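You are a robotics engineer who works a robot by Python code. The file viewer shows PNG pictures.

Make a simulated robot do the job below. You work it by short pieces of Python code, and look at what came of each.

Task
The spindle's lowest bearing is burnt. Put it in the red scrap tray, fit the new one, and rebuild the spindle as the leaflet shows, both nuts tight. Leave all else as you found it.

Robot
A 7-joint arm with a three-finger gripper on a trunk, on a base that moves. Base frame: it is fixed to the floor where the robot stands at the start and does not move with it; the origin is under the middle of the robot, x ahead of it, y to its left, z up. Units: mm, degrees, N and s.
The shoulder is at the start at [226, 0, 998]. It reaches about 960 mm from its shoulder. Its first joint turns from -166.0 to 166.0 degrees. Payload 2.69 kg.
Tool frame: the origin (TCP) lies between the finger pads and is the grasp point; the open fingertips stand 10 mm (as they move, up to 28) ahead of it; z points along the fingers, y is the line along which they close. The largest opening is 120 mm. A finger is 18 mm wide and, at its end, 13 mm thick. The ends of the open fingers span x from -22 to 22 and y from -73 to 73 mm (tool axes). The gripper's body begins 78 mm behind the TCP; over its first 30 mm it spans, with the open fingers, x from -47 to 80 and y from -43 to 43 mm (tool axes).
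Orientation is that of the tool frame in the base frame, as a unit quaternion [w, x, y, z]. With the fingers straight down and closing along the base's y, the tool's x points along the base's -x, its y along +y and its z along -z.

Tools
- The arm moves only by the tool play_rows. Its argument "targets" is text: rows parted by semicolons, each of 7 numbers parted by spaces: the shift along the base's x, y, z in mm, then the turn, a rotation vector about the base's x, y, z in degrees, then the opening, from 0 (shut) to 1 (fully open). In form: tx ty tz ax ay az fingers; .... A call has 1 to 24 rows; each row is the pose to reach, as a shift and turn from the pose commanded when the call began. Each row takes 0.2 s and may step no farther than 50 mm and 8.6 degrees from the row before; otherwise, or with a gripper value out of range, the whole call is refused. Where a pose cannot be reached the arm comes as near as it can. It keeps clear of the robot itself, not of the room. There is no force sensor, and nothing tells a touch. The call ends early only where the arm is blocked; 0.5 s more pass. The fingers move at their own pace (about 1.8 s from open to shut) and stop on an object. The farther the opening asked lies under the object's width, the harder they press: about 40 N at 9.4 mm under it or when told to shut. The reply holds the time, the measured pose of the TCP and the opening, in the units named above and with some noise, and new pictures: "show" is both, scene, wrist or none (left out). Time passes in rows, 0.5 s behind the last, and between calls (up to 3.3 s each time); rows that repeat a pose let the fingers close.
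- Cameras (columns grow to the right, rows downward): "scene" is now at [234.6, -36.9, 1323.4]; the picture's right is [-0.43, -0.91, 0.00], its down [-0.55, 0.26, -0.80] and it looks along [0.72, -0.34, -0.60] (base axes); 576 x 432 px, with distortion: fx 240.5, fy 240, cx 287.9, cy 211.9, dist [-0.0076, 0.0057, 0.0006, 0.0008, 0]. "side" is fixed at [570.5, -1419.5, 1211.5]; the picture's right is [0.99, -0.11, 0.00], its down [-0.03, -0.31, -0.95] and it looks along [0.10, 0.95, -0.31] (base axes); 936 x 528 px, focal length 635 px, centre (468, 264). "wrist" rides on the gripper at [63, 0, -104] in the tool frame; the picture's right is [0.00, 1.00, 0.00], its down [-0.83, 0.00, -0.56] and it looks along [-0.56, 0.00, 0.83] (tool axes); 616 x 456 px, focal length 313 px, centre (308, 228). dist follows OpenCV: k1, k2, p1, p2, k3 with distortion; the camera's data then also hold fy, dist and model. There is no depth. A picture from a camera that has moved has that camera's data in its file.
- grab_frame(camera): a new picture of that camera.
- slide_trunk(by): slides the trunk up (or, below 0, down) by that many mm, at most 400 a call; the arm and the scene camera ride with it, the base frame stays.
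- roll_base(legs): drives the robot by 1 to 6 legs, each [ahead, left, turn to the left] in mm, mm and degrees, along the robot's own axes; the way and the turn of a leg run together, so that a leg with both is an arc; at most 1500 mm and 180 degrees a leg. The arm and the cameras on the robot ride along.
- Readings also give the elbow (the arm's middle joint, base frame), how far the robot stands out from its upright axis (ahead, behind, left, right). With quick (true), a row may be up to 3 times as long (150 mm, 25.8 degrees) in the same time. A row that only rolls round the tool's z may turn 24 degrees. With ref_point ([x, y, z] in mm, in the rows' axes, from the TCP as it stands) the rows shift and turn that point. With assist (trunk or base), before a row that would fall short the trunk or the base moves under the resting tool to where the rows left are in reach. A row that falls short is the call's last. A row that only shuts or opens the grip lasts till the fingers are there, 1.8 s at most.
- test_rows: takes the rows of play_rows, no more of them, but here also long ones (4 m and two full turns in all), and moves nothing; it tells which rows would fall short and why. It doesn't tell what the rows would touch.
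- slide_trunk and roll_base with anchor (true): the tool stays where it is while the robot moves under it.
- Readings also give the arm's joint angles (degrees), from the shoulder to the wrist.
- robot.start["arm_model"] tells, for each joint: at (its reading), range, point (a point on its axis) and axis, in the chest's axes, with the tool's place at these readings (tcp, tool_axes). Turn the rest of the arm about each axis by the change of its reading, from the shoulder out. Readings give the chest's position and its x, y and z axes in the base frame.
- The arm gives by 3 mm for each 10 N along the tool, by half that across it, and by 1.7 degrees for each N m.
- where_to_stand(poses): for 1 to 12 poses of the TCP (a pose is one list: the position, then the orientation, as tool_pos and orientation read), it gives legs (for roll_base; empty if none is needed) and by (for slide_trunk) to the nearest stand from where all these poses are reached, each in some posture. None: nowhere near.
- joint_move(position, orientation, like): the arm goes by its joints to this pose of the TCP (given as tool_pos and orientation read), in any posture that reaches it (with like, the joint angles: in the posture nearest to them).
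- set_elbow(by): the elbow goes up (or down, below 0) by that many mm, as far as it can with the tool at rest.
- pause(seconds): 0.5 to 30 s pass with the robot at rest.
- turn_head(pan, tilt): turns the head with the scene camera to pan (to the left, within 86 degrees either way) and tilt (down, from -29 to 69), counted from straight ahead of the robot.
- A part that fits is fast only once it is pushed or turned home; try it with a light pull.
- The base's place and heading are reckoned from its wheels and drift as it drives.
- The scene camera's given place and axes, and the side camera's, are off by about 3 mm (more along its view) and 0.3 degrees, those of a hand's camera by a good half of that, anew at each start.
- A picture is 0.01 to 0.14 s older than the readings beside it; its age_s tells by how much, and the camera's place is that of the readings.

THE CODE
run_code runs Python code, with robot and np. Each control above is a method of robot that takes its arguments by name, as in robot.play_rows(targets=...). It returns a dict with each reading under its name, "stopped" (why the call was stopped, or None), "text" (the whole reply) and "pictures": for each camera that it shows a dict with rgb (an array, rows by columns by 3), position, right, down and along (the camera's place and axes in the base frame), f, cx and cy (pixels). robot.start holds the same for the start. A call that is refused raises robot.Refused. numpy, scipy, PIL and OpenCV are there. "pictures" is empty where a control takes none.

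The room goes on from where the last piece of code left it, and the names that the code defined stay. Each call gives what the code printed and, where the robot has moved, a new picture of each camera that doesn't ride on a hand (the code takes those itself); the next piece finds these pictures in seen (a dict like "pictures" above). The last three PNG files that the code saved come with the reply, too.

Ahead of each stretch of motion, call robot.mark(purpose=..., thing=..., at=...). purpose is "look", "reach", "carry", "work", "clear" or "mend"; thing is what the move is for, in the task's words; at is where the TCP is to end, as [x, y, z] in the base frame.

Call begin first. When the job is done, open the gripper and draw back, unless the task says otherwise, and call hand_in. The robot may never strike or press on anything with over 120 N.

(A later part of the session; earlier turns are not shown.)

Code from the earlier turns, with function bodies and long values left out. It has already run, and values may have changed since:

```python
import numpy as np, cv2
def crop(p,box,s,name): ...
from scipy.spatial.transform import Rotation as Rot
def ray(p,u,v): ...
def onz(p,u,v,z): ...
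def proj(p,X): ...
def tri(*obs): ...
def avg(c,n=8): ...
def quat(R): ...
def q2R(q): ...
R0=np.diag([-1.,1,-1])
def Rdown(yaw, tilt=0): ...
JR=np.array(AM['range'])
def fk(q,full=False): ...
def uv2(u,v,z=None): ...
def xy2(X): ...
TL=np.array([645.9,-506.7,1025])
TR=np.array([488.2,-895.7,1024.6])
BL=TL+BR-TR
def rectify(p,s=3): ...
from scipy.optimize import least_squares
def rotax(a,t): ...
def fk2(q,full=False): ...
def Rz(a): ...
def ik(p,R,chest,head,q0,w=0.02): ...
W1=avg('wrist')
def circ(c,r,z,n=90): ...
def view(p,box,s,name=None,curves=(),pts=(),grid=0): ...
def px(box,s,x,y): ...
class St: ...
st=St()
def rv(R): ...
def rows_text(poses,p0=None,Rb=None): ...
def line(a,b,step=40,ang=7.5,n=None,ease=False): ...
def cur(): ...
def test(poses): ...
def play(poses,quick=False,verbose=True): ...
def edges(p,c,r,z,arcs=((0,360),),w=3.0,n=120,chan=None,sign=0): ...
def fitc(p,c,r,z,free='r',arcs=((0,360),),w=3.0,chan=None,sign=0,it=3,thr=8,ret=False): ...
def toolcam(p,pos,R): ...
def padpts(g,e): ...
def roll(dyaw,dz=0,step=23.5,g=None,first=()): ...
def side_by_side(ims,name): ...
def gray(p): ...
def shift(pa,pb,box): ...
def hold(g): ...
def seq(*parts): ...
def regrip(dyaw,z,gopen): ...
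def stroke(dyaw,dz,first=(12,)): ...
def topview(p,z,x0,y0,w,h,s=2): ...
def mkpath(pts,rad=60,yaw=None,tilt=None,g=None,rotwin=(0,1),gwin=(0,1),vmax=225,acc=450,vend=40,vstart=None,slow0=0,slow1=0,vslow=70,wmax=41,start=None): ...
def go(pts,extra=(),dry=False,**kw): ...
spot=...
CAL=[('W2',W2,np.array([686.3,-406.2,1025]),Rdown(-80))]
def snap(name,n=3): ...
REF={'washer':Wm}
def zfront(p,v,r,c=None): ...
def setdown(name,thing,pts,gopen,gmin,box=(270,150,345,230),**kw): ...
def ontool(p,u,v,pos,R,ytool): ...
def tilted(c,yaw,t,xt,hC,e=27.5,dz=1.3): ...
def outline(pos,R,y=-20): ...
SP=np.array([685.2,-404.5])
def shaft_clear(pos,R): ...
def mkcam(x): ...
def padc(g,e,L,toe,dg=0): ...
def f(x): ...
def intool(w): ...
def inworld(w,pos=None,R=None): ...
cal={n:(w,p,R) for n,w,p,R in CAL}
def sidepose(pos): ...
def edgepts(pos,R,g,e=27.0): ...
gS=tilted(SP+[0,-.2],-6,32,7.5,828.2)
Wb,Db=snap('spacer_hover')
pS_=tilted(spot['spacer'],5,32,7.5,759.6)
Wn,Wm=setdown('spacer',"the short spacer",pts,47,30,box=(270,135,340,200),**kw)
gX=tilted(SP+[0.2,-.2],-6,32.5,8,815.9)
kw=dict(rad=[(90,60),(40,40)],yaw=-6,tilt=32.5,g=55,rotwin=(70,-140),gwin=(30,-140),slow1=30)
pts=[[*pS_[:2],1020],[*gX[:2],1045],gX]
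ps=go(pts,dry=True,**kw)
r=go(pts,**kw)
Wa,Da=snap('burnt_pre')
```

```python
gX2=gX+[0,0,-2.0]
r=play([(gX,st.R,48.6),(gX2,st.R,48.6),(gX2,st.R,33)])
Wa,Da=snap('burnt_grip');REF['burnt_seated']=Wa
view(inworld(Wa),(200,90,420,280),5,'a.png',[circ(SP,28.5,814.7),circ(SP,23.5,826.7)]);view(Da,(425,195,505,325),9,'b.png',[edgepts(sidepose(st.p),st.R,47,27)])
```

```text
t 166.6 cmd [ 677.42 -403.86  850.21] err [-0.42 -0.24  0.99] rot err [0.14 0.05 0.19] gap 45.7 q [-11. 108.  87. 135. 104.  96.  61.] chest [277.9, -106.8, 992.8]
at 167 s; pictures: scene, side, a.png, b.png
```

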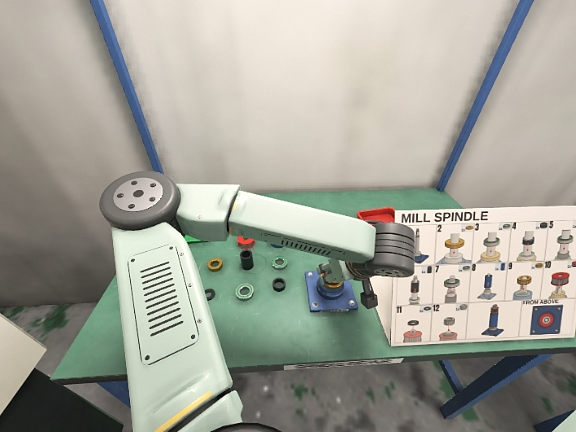

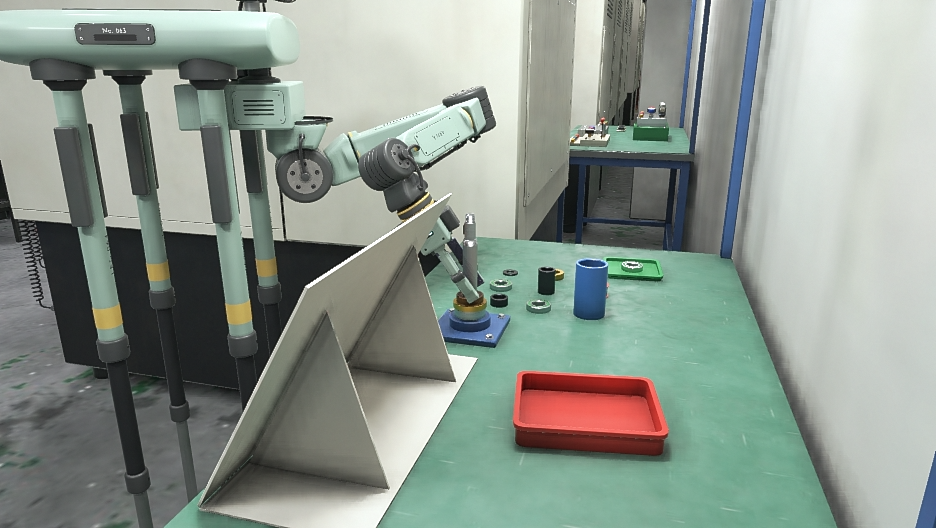

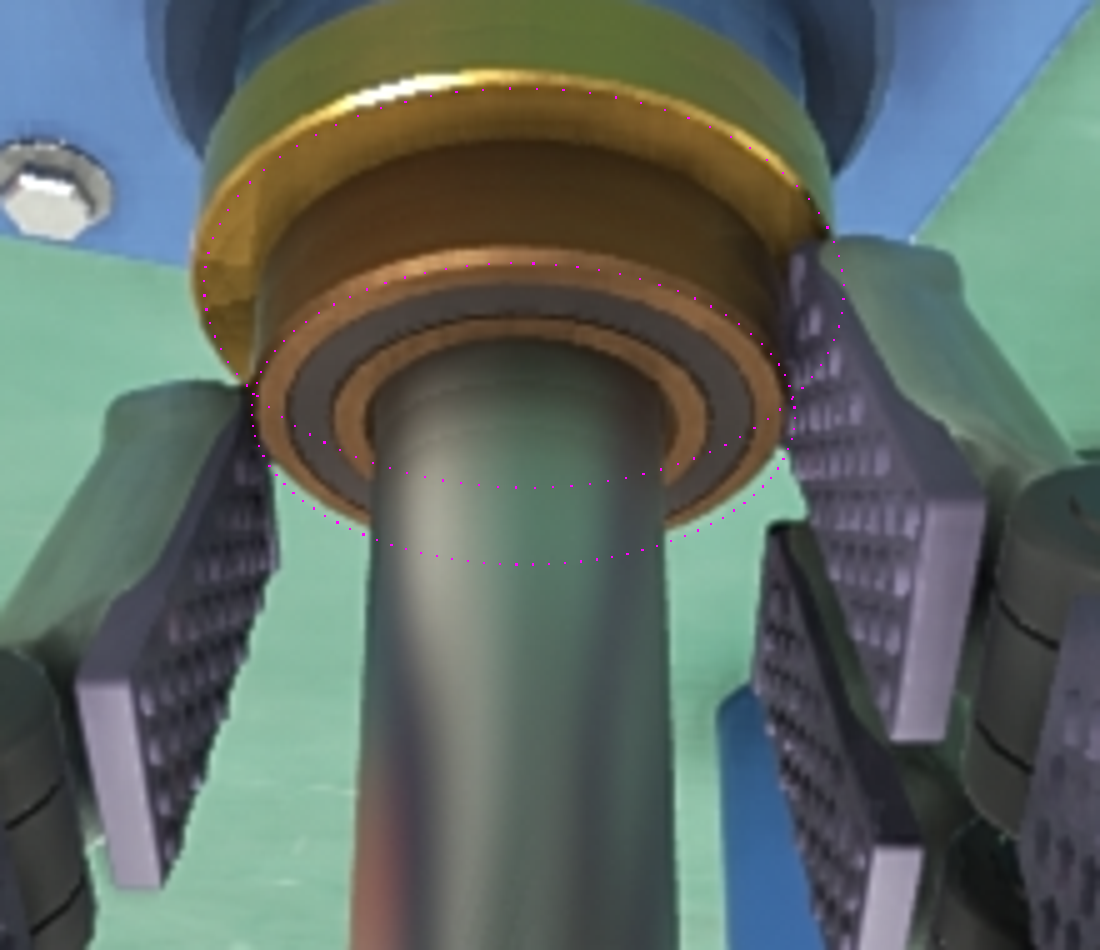

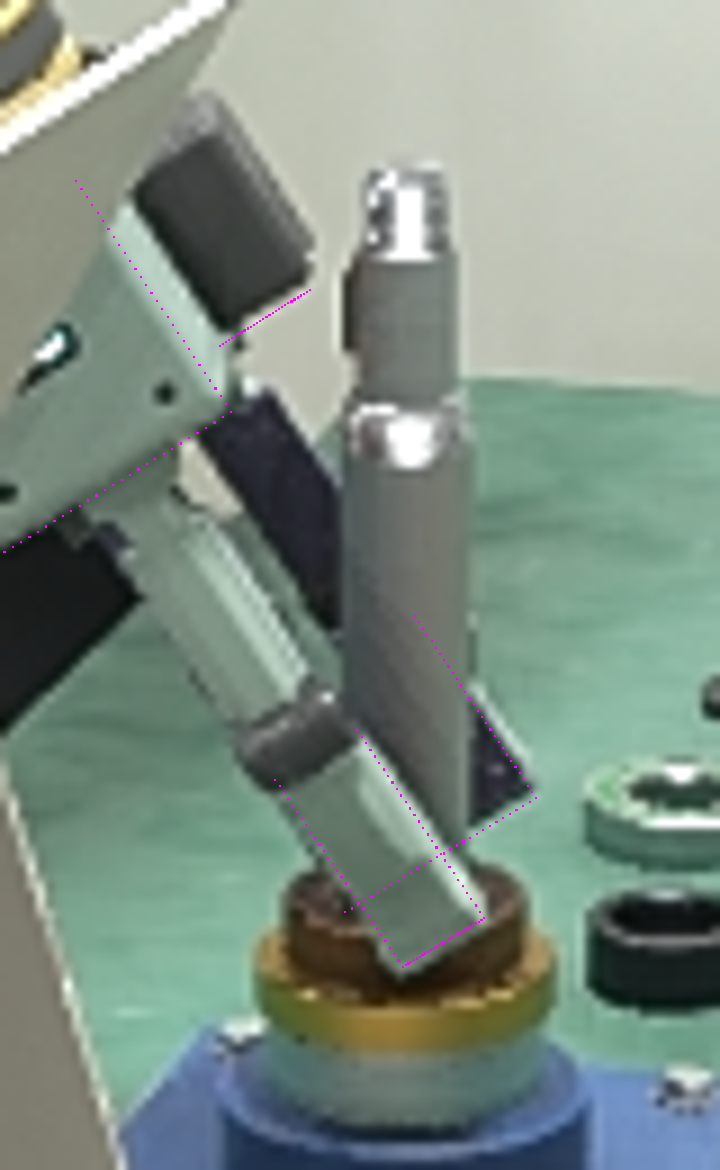

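```python
robot.mark(purpose="carry",thing="the burnt bearing",at=list(gX2+[0,0,167]))
r=go([gX2+[0,0,167]],vmax=70,vend=30,vstart=20,acc=150)
Wb,Db=snap('burnt_hover');REF['burnt_hover']=Wb;REF['burnt_hover_side']=Db
side_by_side([view(w,(220,90,400,260),4) for w in (Wa,Wb)],'a.png');view(Db,(435,160,505,330),7,'b.png')
# red tray from the earlier wrist picture and the side camera
c=inworld(*cal['W2'])
for uv in [(605,592),(510,783),(803,868)]: print('wrist',onz(c,108+uv[0]/3,60+uv[1]/3,790))
for uv in [(519,372),(653,377),(669,436),(513,427)]: print('side',onz(Db,*uv,790))
view(Db,(495,350,690,470),6,'c.png')
```

```text
t 169.6 cmd [ 677.42 -403.86 1017.21] err [0.08 0.46 0.09] rot err [-0.18  0.18  0.09] gap 45.7 q [-14. 116.  64. 124.  85. 105.  74.] chest [278.0, -107.4, 994.8]
wrist [ 728.42 -613.54  790.  ]
wrist [ 702.15 -753.3   790.  ]
wrist [ 880.4  -797.16  790.  ]
side [ 729.2  -624.22  790.  ]
side [ 911.88 -658.94  790.  ]
side [ 874.88 -801.07  790.  ]
side [ 696.14 -762.43  790.  ]
at 170 s; pictures: scene, side, a.png, b.png, c.png
```

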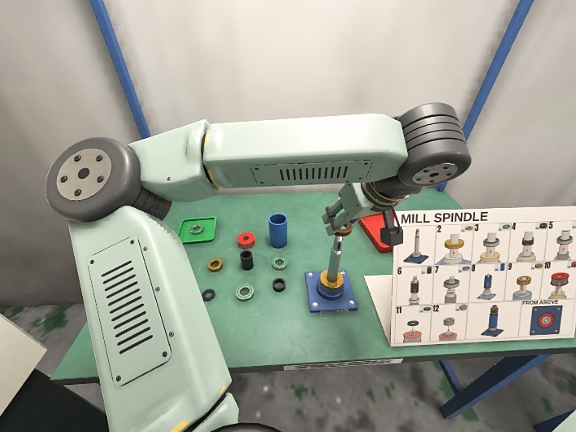

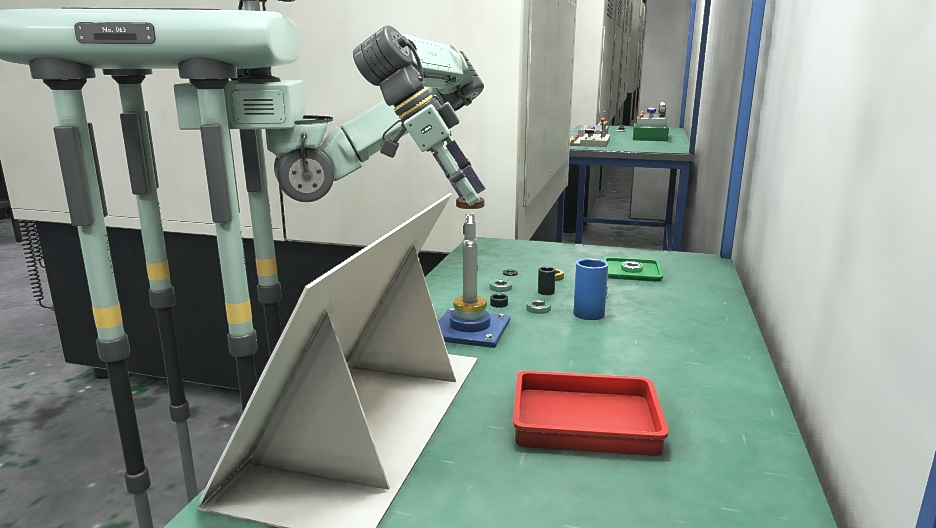

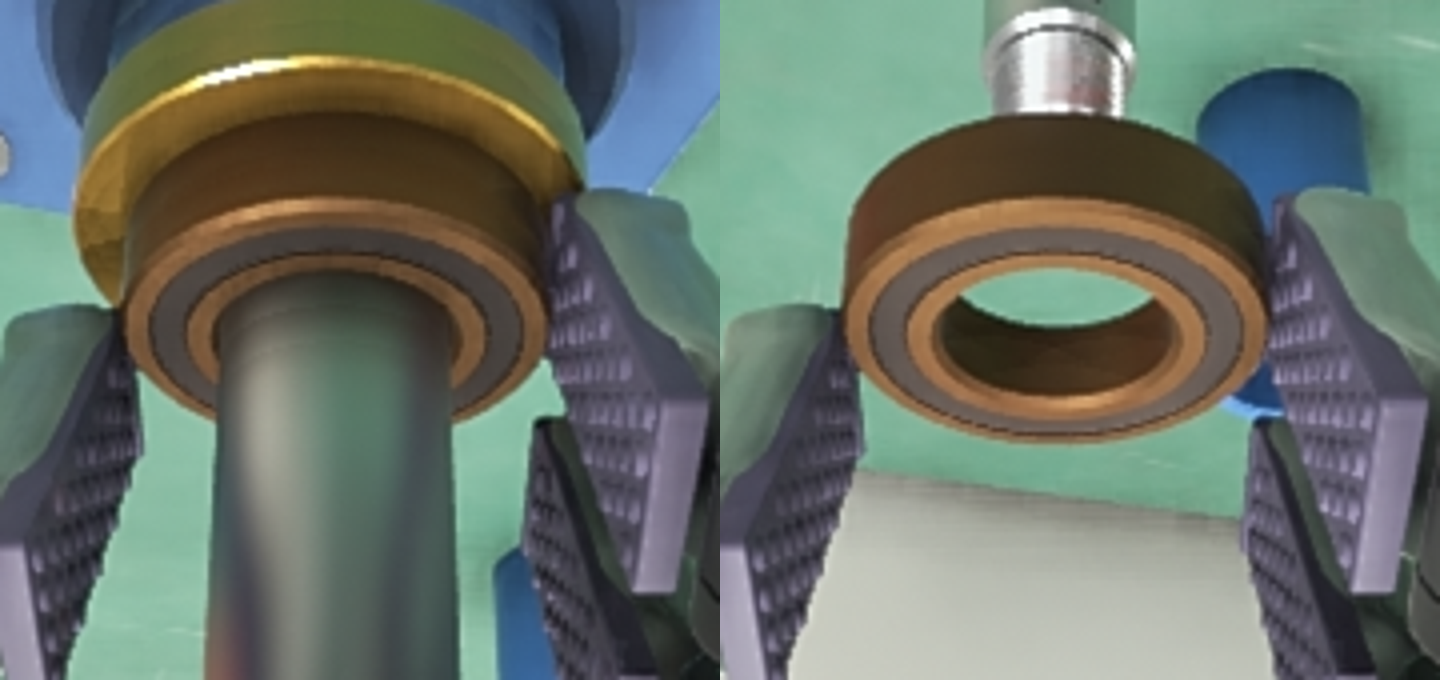

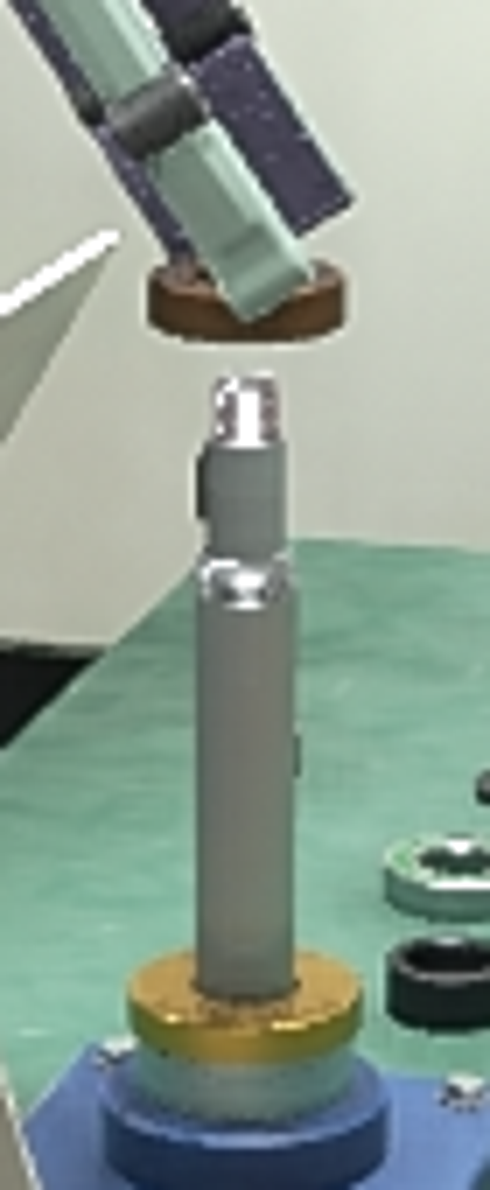

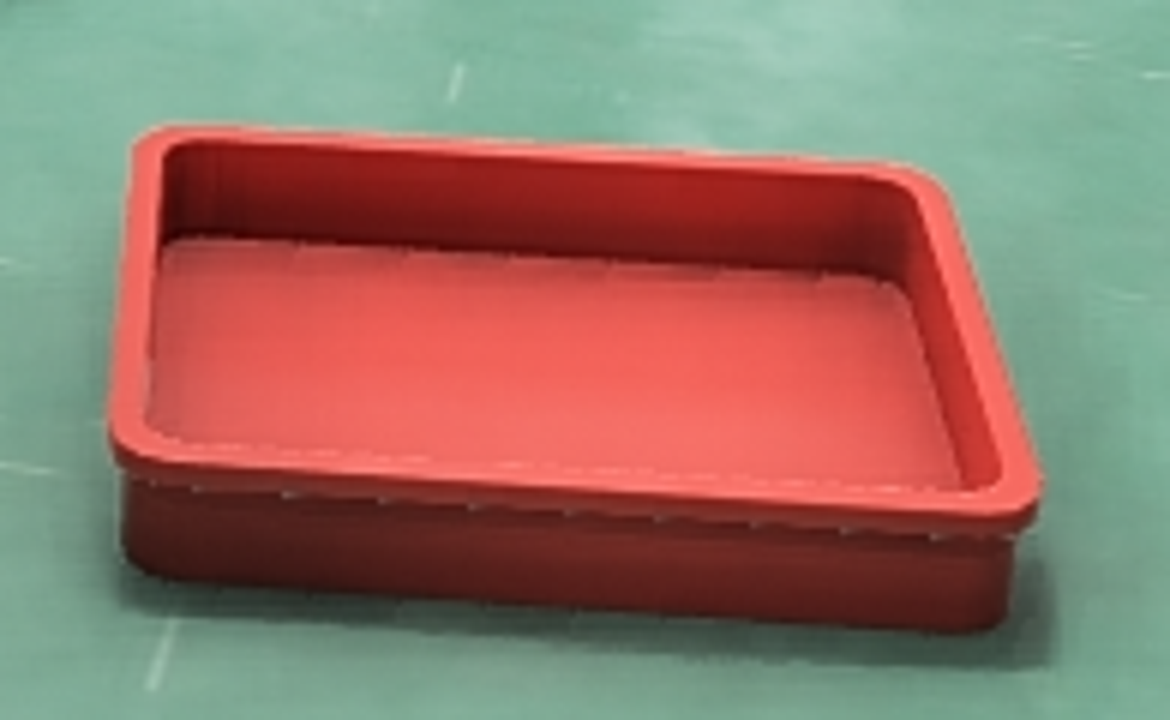

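```python
def segdist(a,b,c,d):
    A=np.linspace(a,b,40);B=np.linspace(c,d,40);return np.linalg.norm(A[:,None]-B[None],axis=2).min()
CH=np.array([277.7,-106.6,996.])
def armcheck(p,R,j2,q0):
    pl=np.array(p)-CH;C=Rz(0.15)
    def f(q):
        a,b=fk2(q);return np.r_[C@a-pl,300*Rot.from_matrix(C@b@R.T).as_rotvec(),.3*(q[1]-j2)]
    s=least_squares(f,q0,bounds=(JR[:,0],JR[:,1]));a,b,P_=fk2(s.x,True);P_=P_@C.T+CH
    segs=[(P_[1],P_[3]),(P_[3],P_[5]),(P_[5],p-85*R[:,2]),(p+R@[73,0,-115],p+R@[30,0,-130])]
    return s.x,[round(segdist(a,b,np.array([*SP,800]),np.array([*SP,969]))) for a,b in segs],[round(min(segdist(a,b,TL,TR),segdist(a,b,TL,BL))) for a,b in segs],np.linalg.norm(s.fun[:6])
q0=np.array([0,92,90,60,100,90,150.])
for c,yaw in [((803,-712),-75),((830,-712),-80),((830,-712),-65),((840,-712),-90)]:
    p=tilted(c,yaw,32.5,8,763);
    for j2 in (88,100): print(c,yaw,j2,armcheck(p,Rdown(yaw,32.5),j2,q0))
```

```text
(803, -712) -75 88 (array([ 13.52,  88.  ,  87.09,  74.61, 100.6 ,  60.67, 165.2 ]), [185, 63, 198, 199], [290, 115, 144, 208], np.float64(2.584841088141278e-13))
(803, -712) -75 100 (array([ 14.59, 100.  , 103.08,  74.61,  85.11,  48.63, 164.46]), [196, 79, 198, 199], [288, 110, 144, 208], np.float64(1.1866571238065954e-13))
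(830, -712) -80 88 (array([ 13.24,  93.35,  94.7 ,  71.46,  90.63,  53.79, 172.  ]), [191, 79, 203, 216], [293, 131, 163, 234], np.float64(14.979981344036062))
(830, -712) -80 100 (array([ 13.33,  94.31,  96.03,  71.46,  89.33,  52.84, 172.  ]), [192, 80, 203, 216], [293, 130, 163, 234], np.float64(14.980932445625744))
(830, -712) -65 88 (array([ 15.07,  88.  ,  86.94,  71.74, 105.75,  62.23, 155.49]), [175, 62, 207, 209], [280, 117, 152, 217], np.float64(1.9605104631308245e-12))
(830, -712) -65 100 (array([ 16.21, 100.  , 103.81,  71.74,  90.07,  50.29, 153.5 ]), [187, 79, 207, 209], [278, 111, 152, 217], np.float64(2.0848267206317133e-13))
(840, -712) -90 88 (array([ 11.15,  96.63,  99.57,  77.04,  90.25,  47.84, 172.  ]), [209, 78, 185, 234], [307, 124, 148, 255], np.float64(59.444722011174164))
(840, -712) -90 100 (array([ 11.19,  96.93,  99.96,  77.05,  89.91,  47.54, 172.  ]), [209, 78, 185, 234], [307, 124, 148, 255], np.float64(59.44348729990511))
at 170 s; pictures: none, as the robot has not moved
```

```python
pT=tilted((826,-714),-72,32.5,8,763);pT[2]=798.5;print(pT)
pts=[[790,-440,1030],[pT[0],pT[1],960],pT]
kw=dict(rad=[80,(130,110)],yaw=-72,rotwin=(40,-110),slow1=20,vmax=190)
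ps=go(pts,dry=True,**kw)
q=np.array(st.r['joint angles'])
for p,R,g in ps:
    q,a,b,e=armcheck(p,R,90+max(0,p[2]-850)*.12,q);print(p,a,b,round(e,1))
```

```text
[ 823.52 -706.36  798.5 ]
16 rows
every row is in reach
[ 692.58 -408.73 1018.94] [353, 259, 127, 158] [420, 236, 122, 143] 0.0
[ 722.88 -418.72 1022.3 ] [356, 253, 125, 140] [422, 227, 121, 126] 0.0
[ 754.97 -435.88 1023.96] [360, 249, 131, 123] [424, 223, 126, 116] 0.0
[ 780.17 -461.97 1021.63] [355, 241, 141, 113] [421, 216, 130, 106] 0.0
[ 795.14 -494.53 1015.31] [343, 231, 153, 109] [414, 205, 130, 94] 0.0
[ 801.25 -529.43 1006.5 ] [326, 218, 167, 111] [403, 193, 129, 81] 0.0
[ 805.67 -564.52  997.28] [307, 205, 185, 120] [387, 184, 134, 77] 0.0
[ 810.06 -599.45  987.47] [285, 193, 206, 135] [367, 176, 144, 84] 0.0
[ 814.27 -632.85  973.34] [261, 177, 224, 153] [344, 166, 155, 101] 0.0
[ 818.04 -662.85  952.96] [234, 157, 236, 172] [320, 154, 164, 124] 0.0
[ 821.02 -686.49  925.42] [208, 134, 241, 191] [299, 142, 170, 150] 0.0
[ 822.85 -701.05  892.09] [188, 109, 236, 205] [285, 131, 169, 175] 0.0
[ 823.5  -706.25  856.  ] [177, 86, 224, 210] [280, 122, 161, 193] 0.0
[ 823.52 -706.36  826.33] [178, 76, 214, 210] [282, 122, 158, 207] 0.0
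[ 823.52 -706.36  810.96] [179, 72, 211, 210] [283, 123, 159, 215] 0.0
[ 823.52 -706.36  798.5 ] [179, 70, 209, 210] [283, 125, 161, 222] 0.0
at 170 s; pictures: scene, side
```

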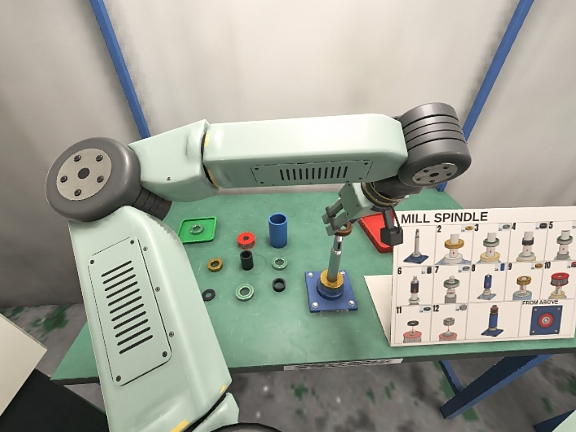

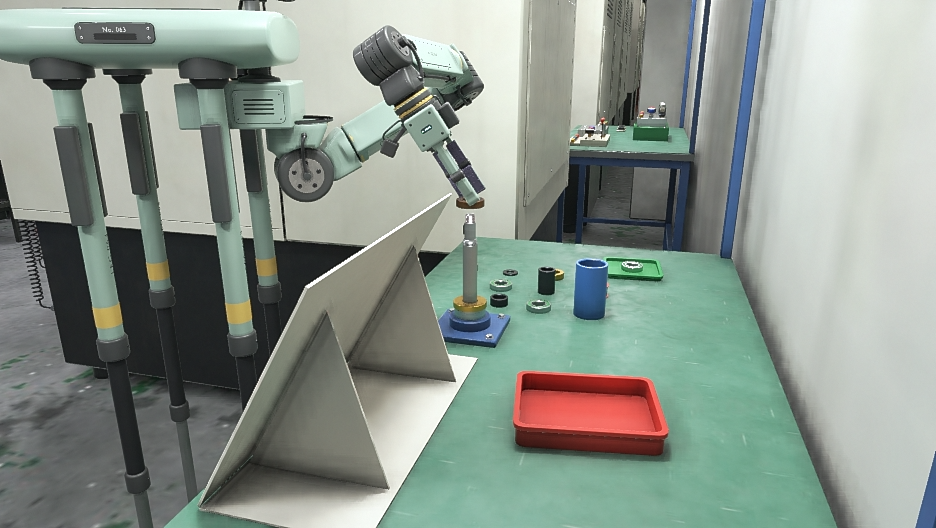

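```python
Wn,Wm=setdown('burnt',"the burnt bearing",pts,58,42,box=(262,135,345,200),**kw)
side_by_side([view(w,(200,60,420,280),3.5) for w in (Wn,Wm)],'a.png')
Dn=avg('side',4);view(Dn,(590,240,680,290),10,'b.png')
Sn=avg('scene',4);view(Sn,(160,205,240,255),10,'c.png')
```

```text
t 173.2 cmd [ 823.52 -706.36  798.5 ] err [ 0.18 -0.24  0.2 ] rot err [ 0.08 -0.09  0.25] gap 45.7 q [ 15.  88.  85.  70. 102.  62. 165.] chest [278.5, -106.6, 986.3]
t 174.0 cmd [ 823.52 -706.36  798.5 ] err [ 0.18 -0.04  0.5 ] rot err [ 0.05 -0.38  0.16] gap 57.5 q [ 15.  88.  85.  70. 102.  62. 165.] chest [278.4, -106.6, 986.2]
settle (np.float64(-0.7000000000000002), np.float64(1.7000000000000002), 0.96)
at 174 s; pictures: scene, side, a.png, b.png, c.png
```

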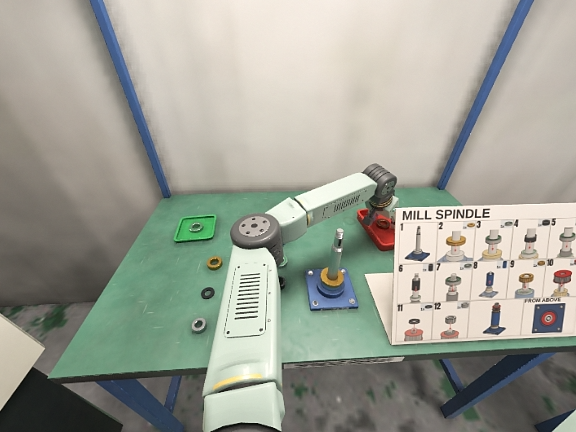

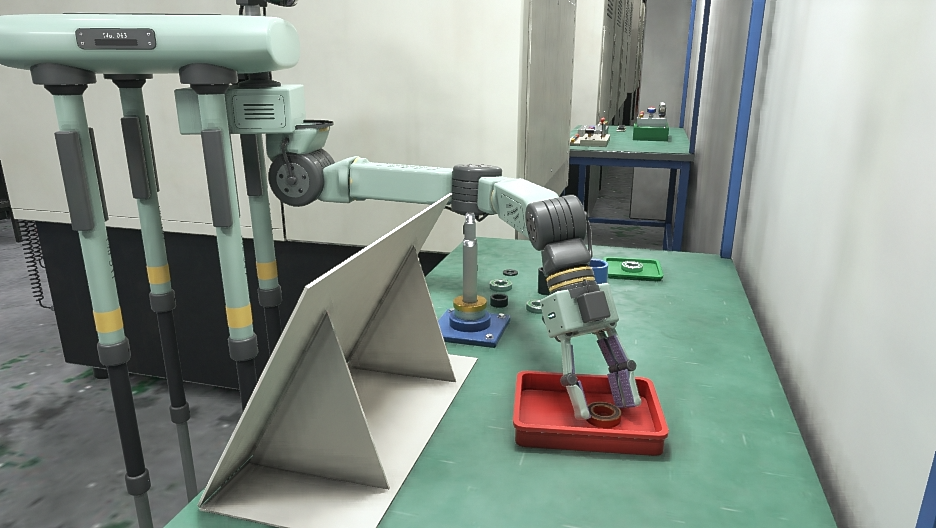

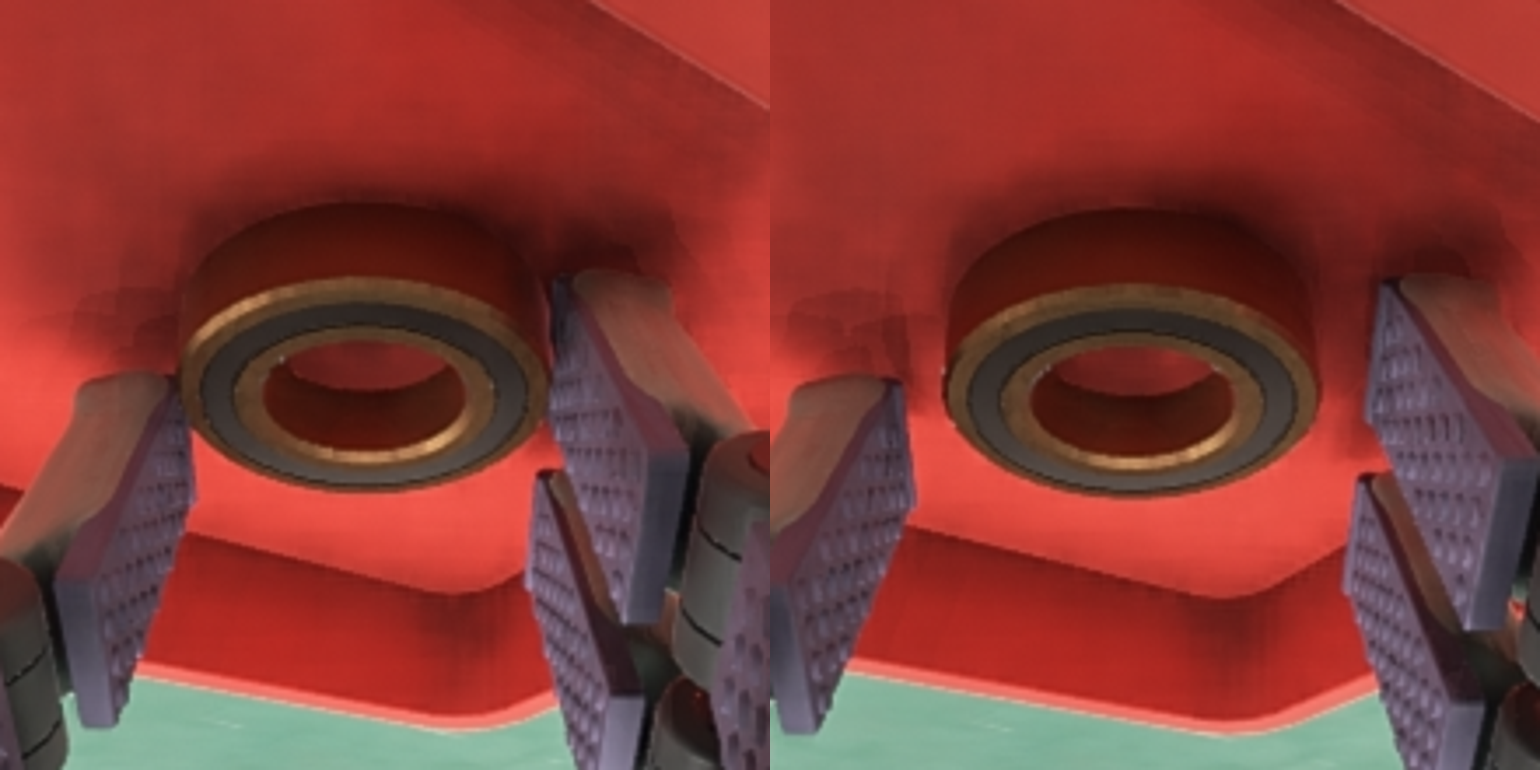

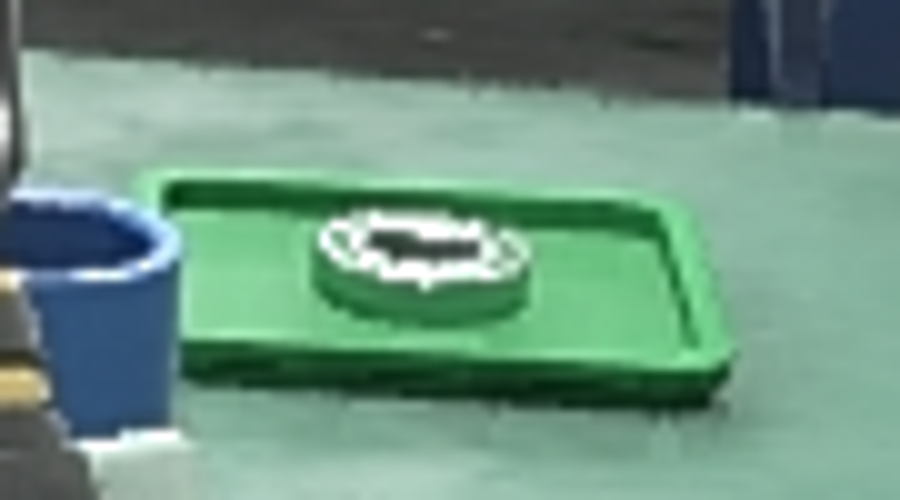

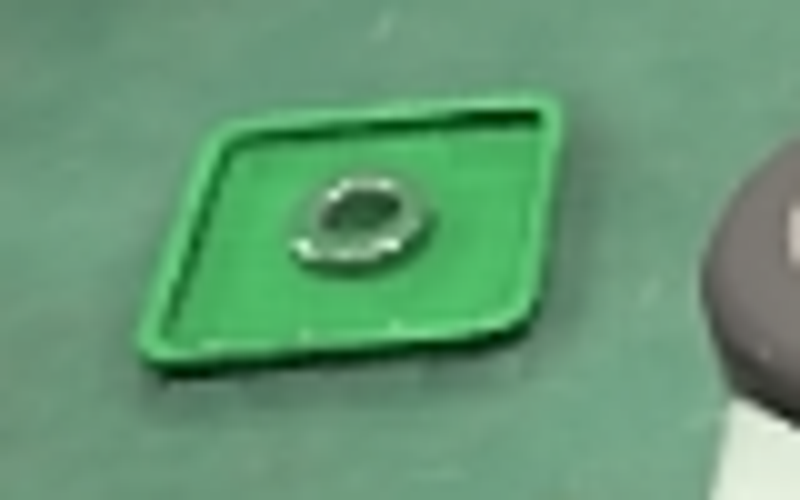

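```python
X,res=tri((Sn,*px((160,205),10,360,213)),(Dn,*px((590,240),10,422,246)),(inworld(W1,np.array([509.3,-391.7,1080.0]),Rz(.2)@R0),*px((380,325),10,483,397)));print(X,res)
print(onz(Dn,*px((590,240),10,422,246),775.5),onz(Sn,*px((160,205),10,360,213),775.5))
NB=np.array([1078.,-123.])
hN=tilted(NB,-6,32.5,8,763.5)+[0,0,25]
pts=[[st.p[0]+5,st.p[1]+5,960],[hN[0]-15,hN[1],920],hN]
kw=dict(rad=[(100,130),(120,80)],yaw=-6,g=60,rotwin=(80,-60),gwin=(60,-60),slow1=0)
ps=go(pts,dry=True,**kw)
q=np.array(st.r['joint angles'])
for p,R,g in ps:
    q,a,b,e=armcheck(p,R,88+max(0,p[2]-850)*.12,q);print(p,a,b,round(e,1))
```

```text
[1079.5  -120.63  776.99] [2.5, 1.9, 2.1]
[1078.65 -121.89  775.5 ] [1084.51 -122.11  775.5 ]
20 rows
every row is in reach
[ 824.03 -705.85  814.97] [177, 71, 211, 210] [282, 123, 159, 213] 0.0
[ 825.07 -704.81  848.7 ] [174, 79, 221, 209] [279, 122, 161, 197] 0.0
[ 827.92 -699.63  892.13] [183, 105, 236, 206] [282, 131, 171, 176] 0.0
[ 837.29 -677.48  928.37] [208, 136, 242, 191] [301, 151, 180, 158] 0.0
[ 851.99 -640.93  947.3 ] [243, 161, 233, 171] [334, 175, 183, 151] 0.0
[ 868.04 -600.27  952.26] [276, 179, 219, 154] [366, 194, 188, 157] 0.0
[ 884.09 -559.27  950.19] [304, 191, 206, 142] [390, 209, 197, 171] 0.0
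[ 900.11 -518.29  947.36] [329, 203, 200, 140] [407, 225, 212, 192] 0.0
[ 916.14 -477.31  944.53] [351, 216, 201, 147] [418, 245, 234, 217] 0.0
[ 932.16 -436.33  941.7 ] [370, 230, 211, 163] [425, 269, 259, 245] 0.0
[ 948.19 -395.35  938.87] [385, 246, 226, 184] [428, 294, 287, 274] 0.0
[ 964.21 -354.37  936.04] [397, 265, 248, 209] [428, 322, 317, 305] 0.0
[ 980.24 -313.39  933.21] [407, 286, 273, 237] [428, 351, 348, 337] 0.0
[ 996.26 -272.41  930.38] [414, 310, 300, 267] [428, 381, 380, 369] 0.0
[1012.29 -231.43  927.52] [420, 336, 330, 298] [428, 412, 412, 403] 0.0
[1028.65 -191.05  921.11] [423, 361, 359, 330] [428, 443, 443, 436] 0.0
[1045.36 -153.83  904.9 ] [425, 383, 383, 361] [428, 470, 470, 469] 0.0
[1060.15 -128.    873.3 ] [425, 395, 396, 384] [428, 489, 489, 497] 0.0
[1067.45 -122.17  841.1 ] [425, 397, 398, 393] [428, 496, 496, 511] 0.0
[1070.02 -122.16  824.81] [425, 396, 397, 395] [428, 497, 497, 515] 0.0
at 174 s; pictures: scene, side
```

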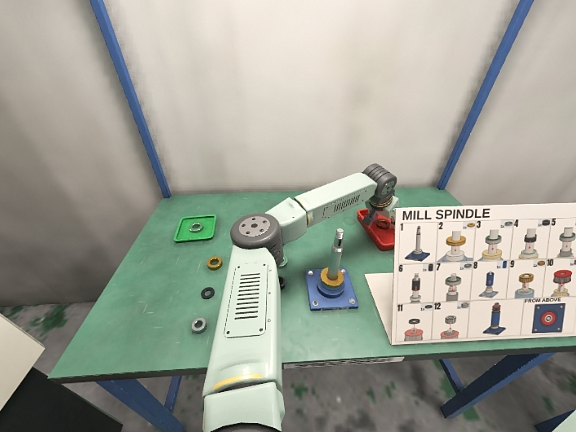

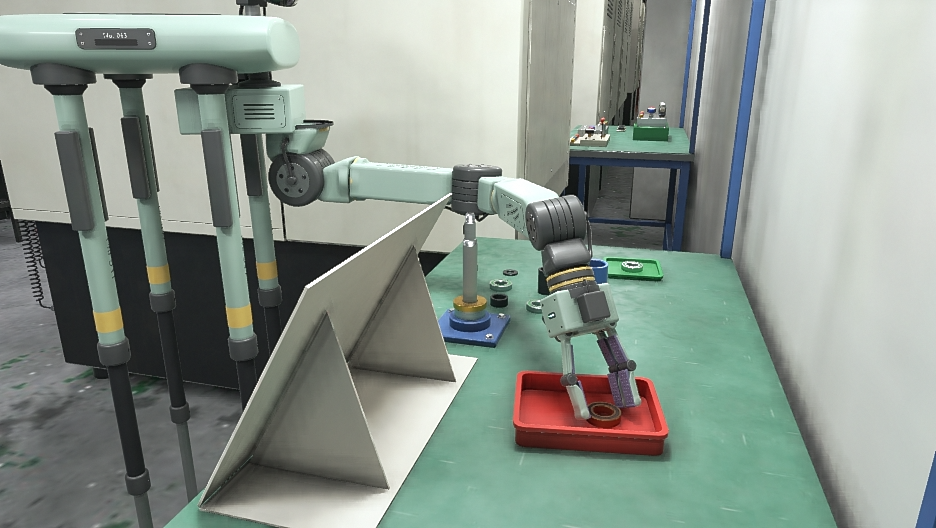

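```python
robot.mark(purpose="reach",thing="the new bearing",at=list(hN))
r=go(pts,**kw)
Wa,Da=snap('new_hover')
c=inworld(Wa)
view(c,(200,40,420,230),5,'a.png',[circ(NB,23.5,774.5),circ(NB,20.5,774.5)])
view(Da,(590,190,680,290),9,'b.png')
```

```text
t 178.5 cmd [1070.02 -122.16  824.81] err [-0.22 -0.44 -0.11] rot err [ 0.14  0.16 -0.17] gap 59.8 q [-43.  90.  85.  88. 111.  70. 139.] chest [277.7, -107.8, 988.9]
at 178 s; pictures: scene, side, a.png, b.png
```

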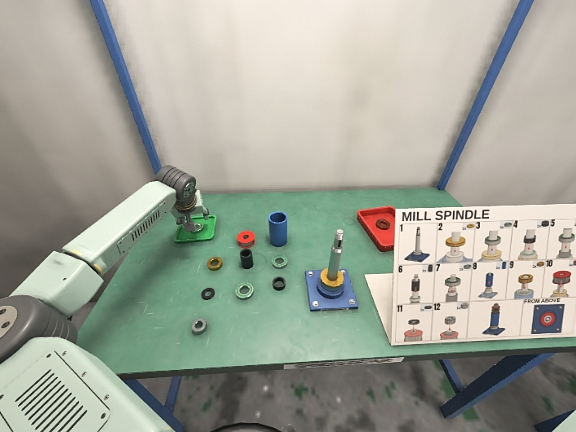

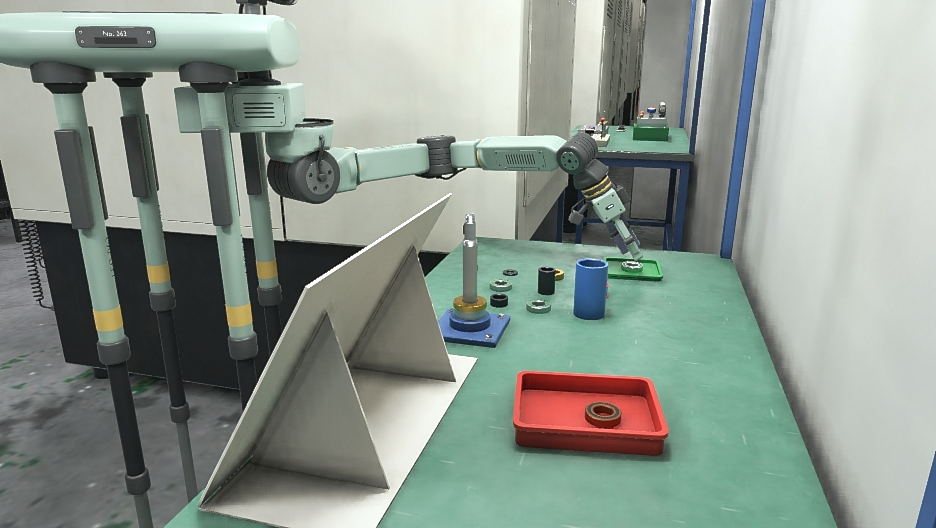

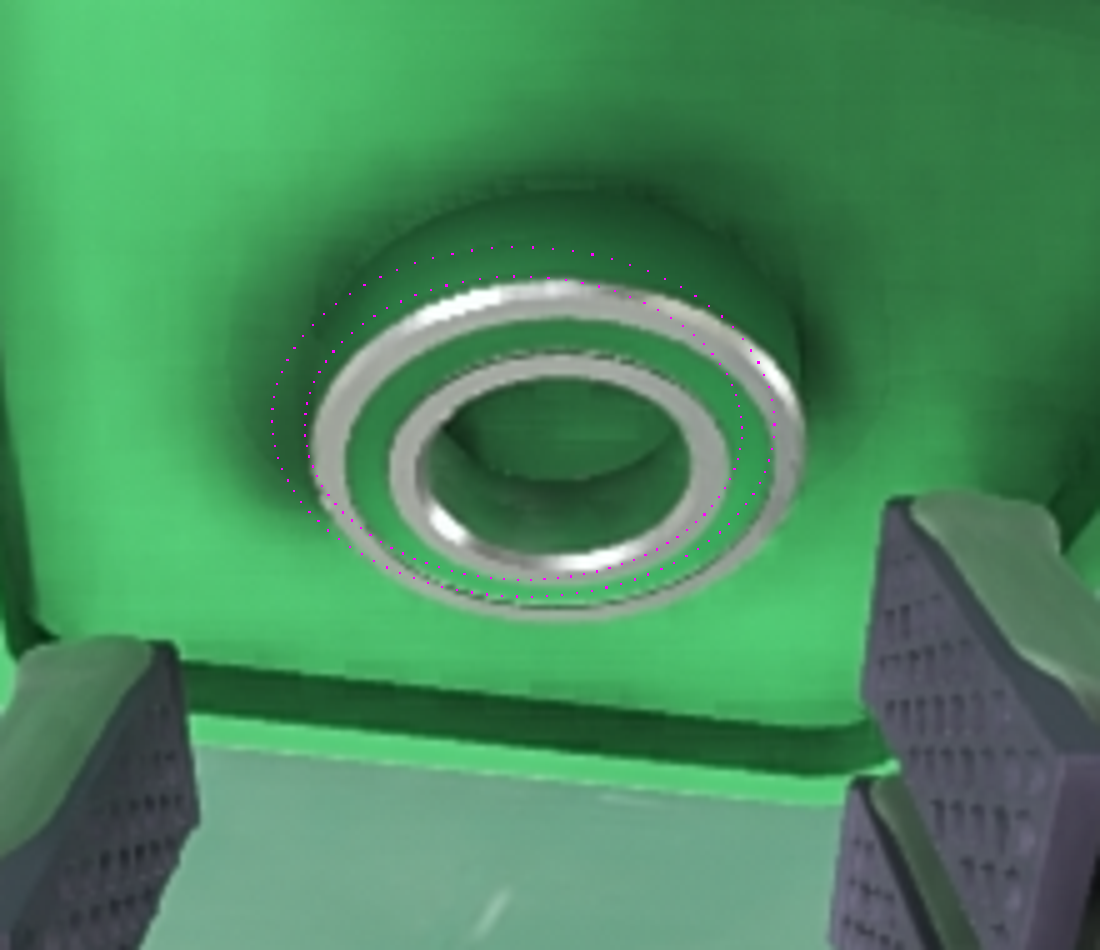

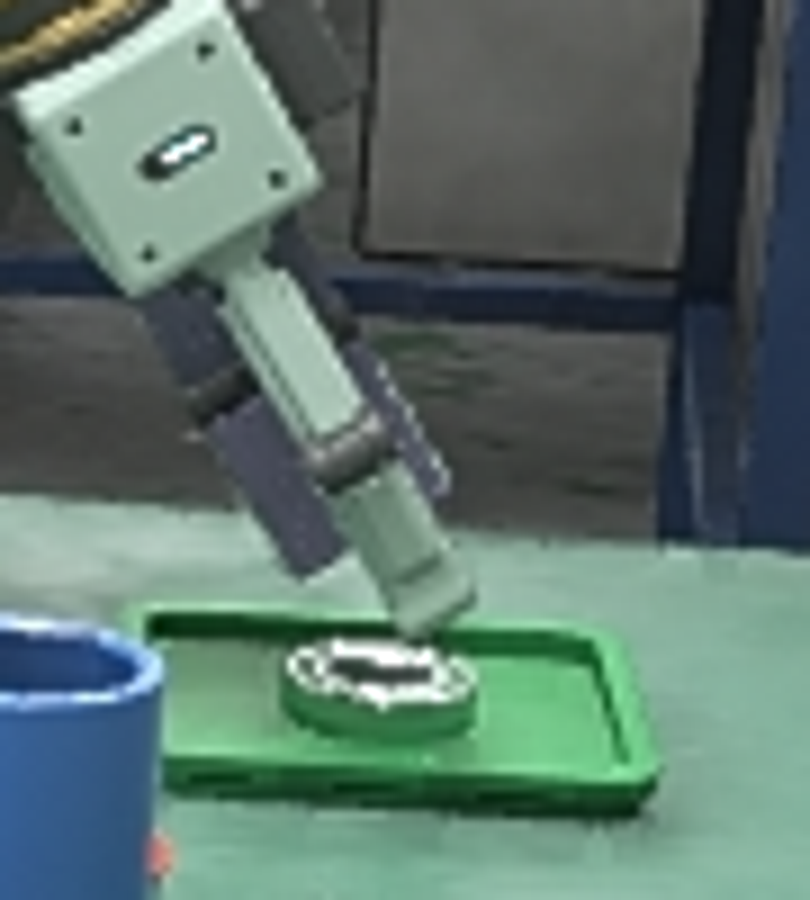

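```python
cal={n:(w,p,R) for n,w,p,R in CAL}
def fitbrg(c,c0,z0,yaw,arc=180,w=4,chan=(1,-1,1),rs=(20.55,16.42)):
    arcs=((yaw+180-arc,yaw+180+arc),)
    o=fitc(c,c0,rs[0],z0,free='z',arcs=arcs,w=w,chan=chan,sign=1,it=4);i=fitc(c,o[:2],rs[1],o[2],free='z',arcs=arcs,w=2,chan=chan,sign=-1,it=3);return o,i
print('A',fitbrg(inworld(*cal['A_pre']),SP,916,-6,115))
print('B',fitbrg(inworld(*cal['B_pre']),SP,854.7,-6,115))
print('burnt pre',fitbrg(inworld(*cal['burnt_pre']),SP,826.7,-6,115,chan=(1,0,-1)))
o,i=fitbrg(inworld(*cal['burnt_hover']),SP,826.7+166,-6,chan=(1,0,-1));print('burnt held',o,i,o[:3]-cal['burnt_hover'][1]);relX=o[:3]-cal['burnt_hover'][1]
o,i=fitbrg(inworld(*cal['new_hover']),NB+[5,3],774.5,-6);print('new',o,i);NBf=o[:3]
print(NBf-relX)
view(inworld(*cal['new_hover']),(240,70,380,180),7,'a.png',[circ(NBf,20.55,NBf[2]),circ(NBf,16.42,NBf[2])])
```

```text
A (array([ 685.5 , -404.32,  916.6 ,   20.55,    0.04,    1.  ]), array([ 685.53, -404.34,  916.62,   16.42,    0.04,    1.  ]))
B (array([ 685.15, -404.69,  854.84,   20.55,    0.05,    1.  ]), array([ 685.35, -404.71,  854.72,   16.42,    0.05,    1.  ]))
burnt pre (array([ 685.81, -404.54,  826.65,   20.55,    0.05,    1.  ]), array([ 685.93, -404.54,  826.56,   16.42,    0.05,    1.  ]))
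burnt held [ 686.21 -404.88  992.31   20.55    0.06    1.  ] [ 685.79 -404.84  992.72   16.42    0.05    1.  ] [  8.79  -1.02 -24.9 ]
new [1081.67 -119.96  775.78   20.55    0.07    0.93] [1081.99 -120.    775.53   16.42    0.06    0.98]
[1072.88 -118.94  800.68]
at 178 s; pictures: a.png
```

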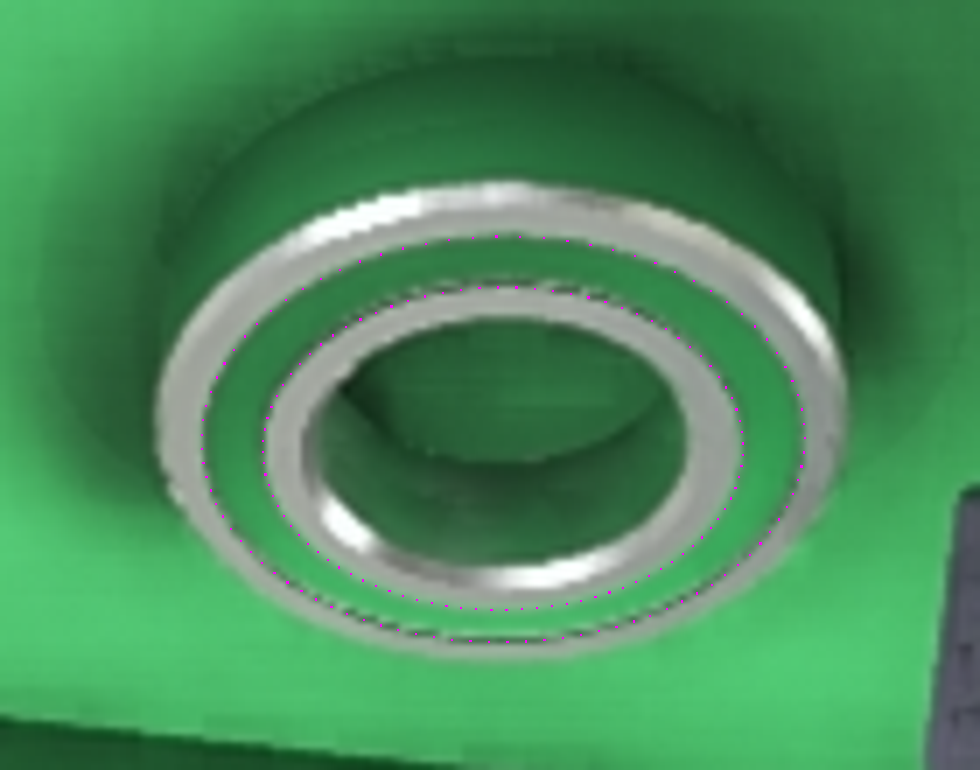

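```python
gN=np.array([1073.1,-118.9,800.2])
robot.mark(purpose="reach",thing="the new bearing",at=list(gN))
R=st.R
r=play([(gN+[0,0,16],R,57),(gN+[0,0,8],R,54),(gN+[0,0,2.5],R,51),(gN,R,49),(gN,R,33)])
Wa,Da=snap('new_grip')
o,i=fitbrg(inworld(Wa),NBf[:2],NBf[2],-6);print(o,i,o[:3]-st.p,relX)
side_by_side([view(w,(220,90,400,260),4) for w in (REF['burnt_hover'],Wa)],'a.png')
```

```text
t 180.4 cmd [1073.1 -118.9  800.2] err [0.  0.  0.3] rot err [ 0.25  0.26 -0.14] gap 45.6 q [-43.  88.  87.  87. 113.  68. 139.] chest [277.7, -107.8, 988.9]
[1080.85 -119.7   775.67   20.55    0.1     0.81] [1081.3  -119.78  775.43   16.42    0.09    0.93] [  7.75  -0.8  -24.53] [  8.79  -1.02 -24.9 ]
at 180 s; pictures: scene, side, a.png
```

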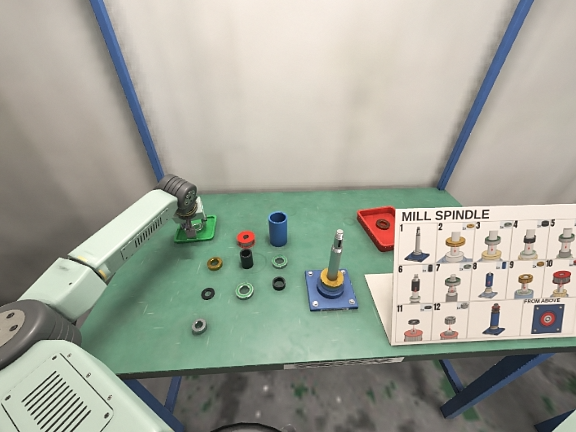

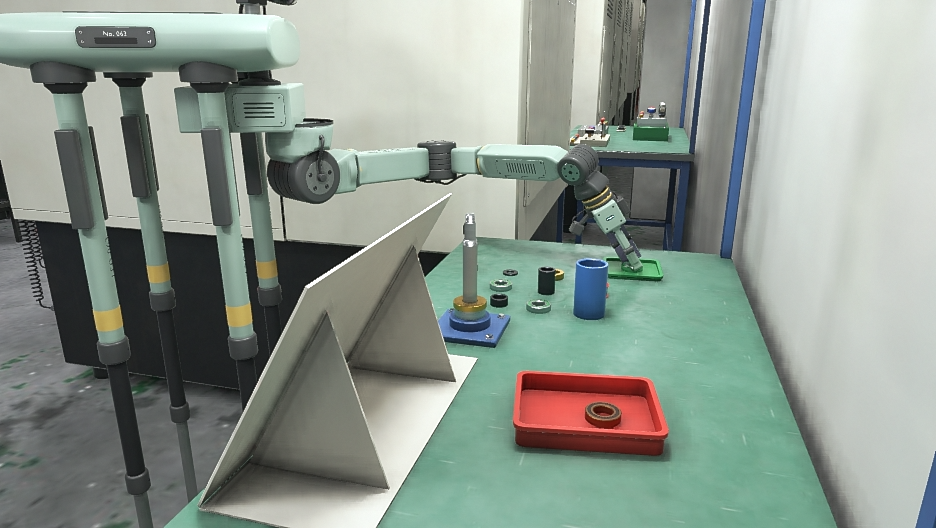

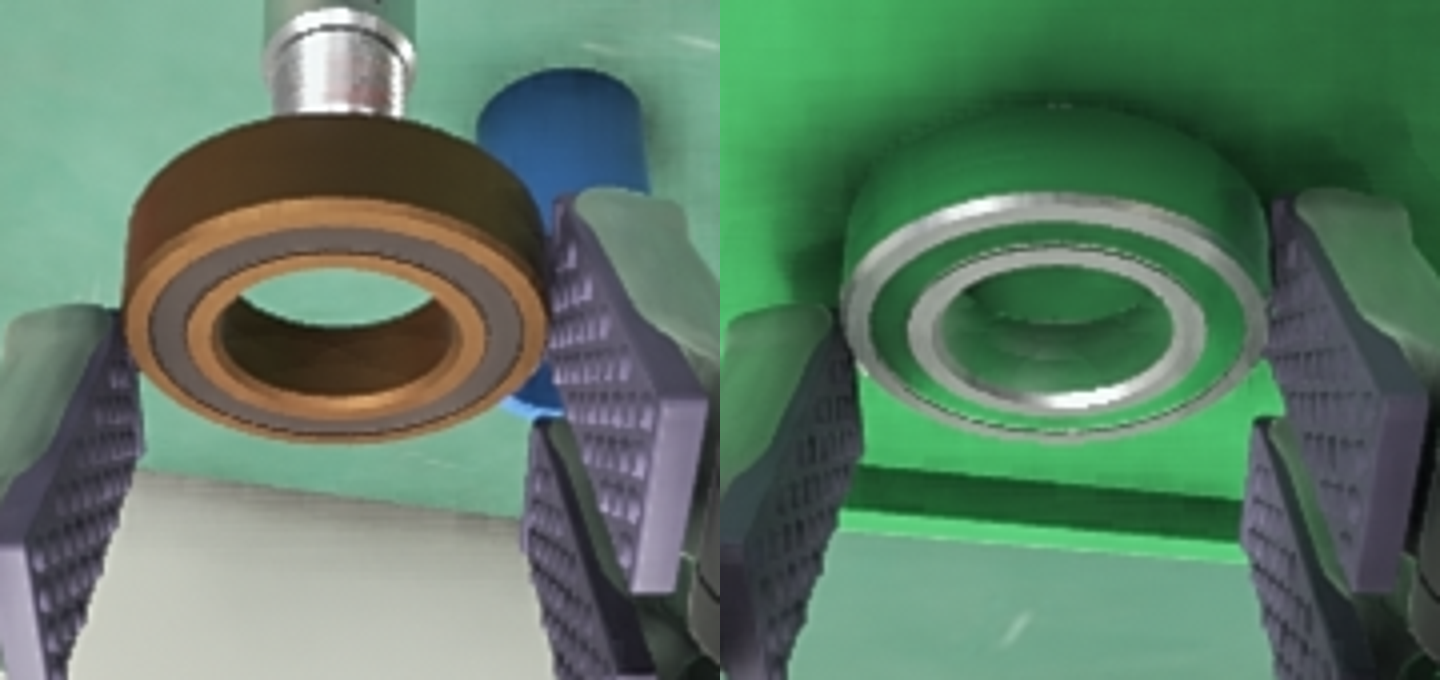

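```python
hS=np.array([677.8,-403.9,1013.])
pts=[[gN[0],gN[1],960],[hS[0]+25,hS[1]+18,1040],hS]
robot.mark(purpose="carry",thing="the new bearing",at=list(hS))
r=go(pts,rad=[(120,130),(70,30)],vmax=190,slow0=12,acc=350)
Wb,Db=snap('new_over')
c=inworld(Wb)
o,i=fitbrg(c,st.p[:2]+[8,-.9],st.p[2]-24.7,-6);print(o,i,o[:3]-st.p)
side_by_side([view(w,(220,60,400,230),4) for w in (REF['burnt_hover'],Wb)],'a.png')
side_by_side([view(d,(445,180,495,260),12) for d in (REF['burnt_hover_side'],Db)],'b.png')
```

```text
t 184.7 cmd [ 677.8 -403.9 1013. ] err [ 0.8  1.4 -0.2] rot err [ 0.25  0.26 -0.14] gap 45.6 q [-16. 120.  65. 123.  83. 102.  75.] chest [278.6, -106.8, 985.8]
[ 685.32 -404.66  988.68   20.55    0.08    0.91] [ 685.96 -404.76  988.24   16.42    0.08    1.  ] [  7.52  -0.76 -24.32]
at 185 s; pictures: scene, side, a.png, b.png
```

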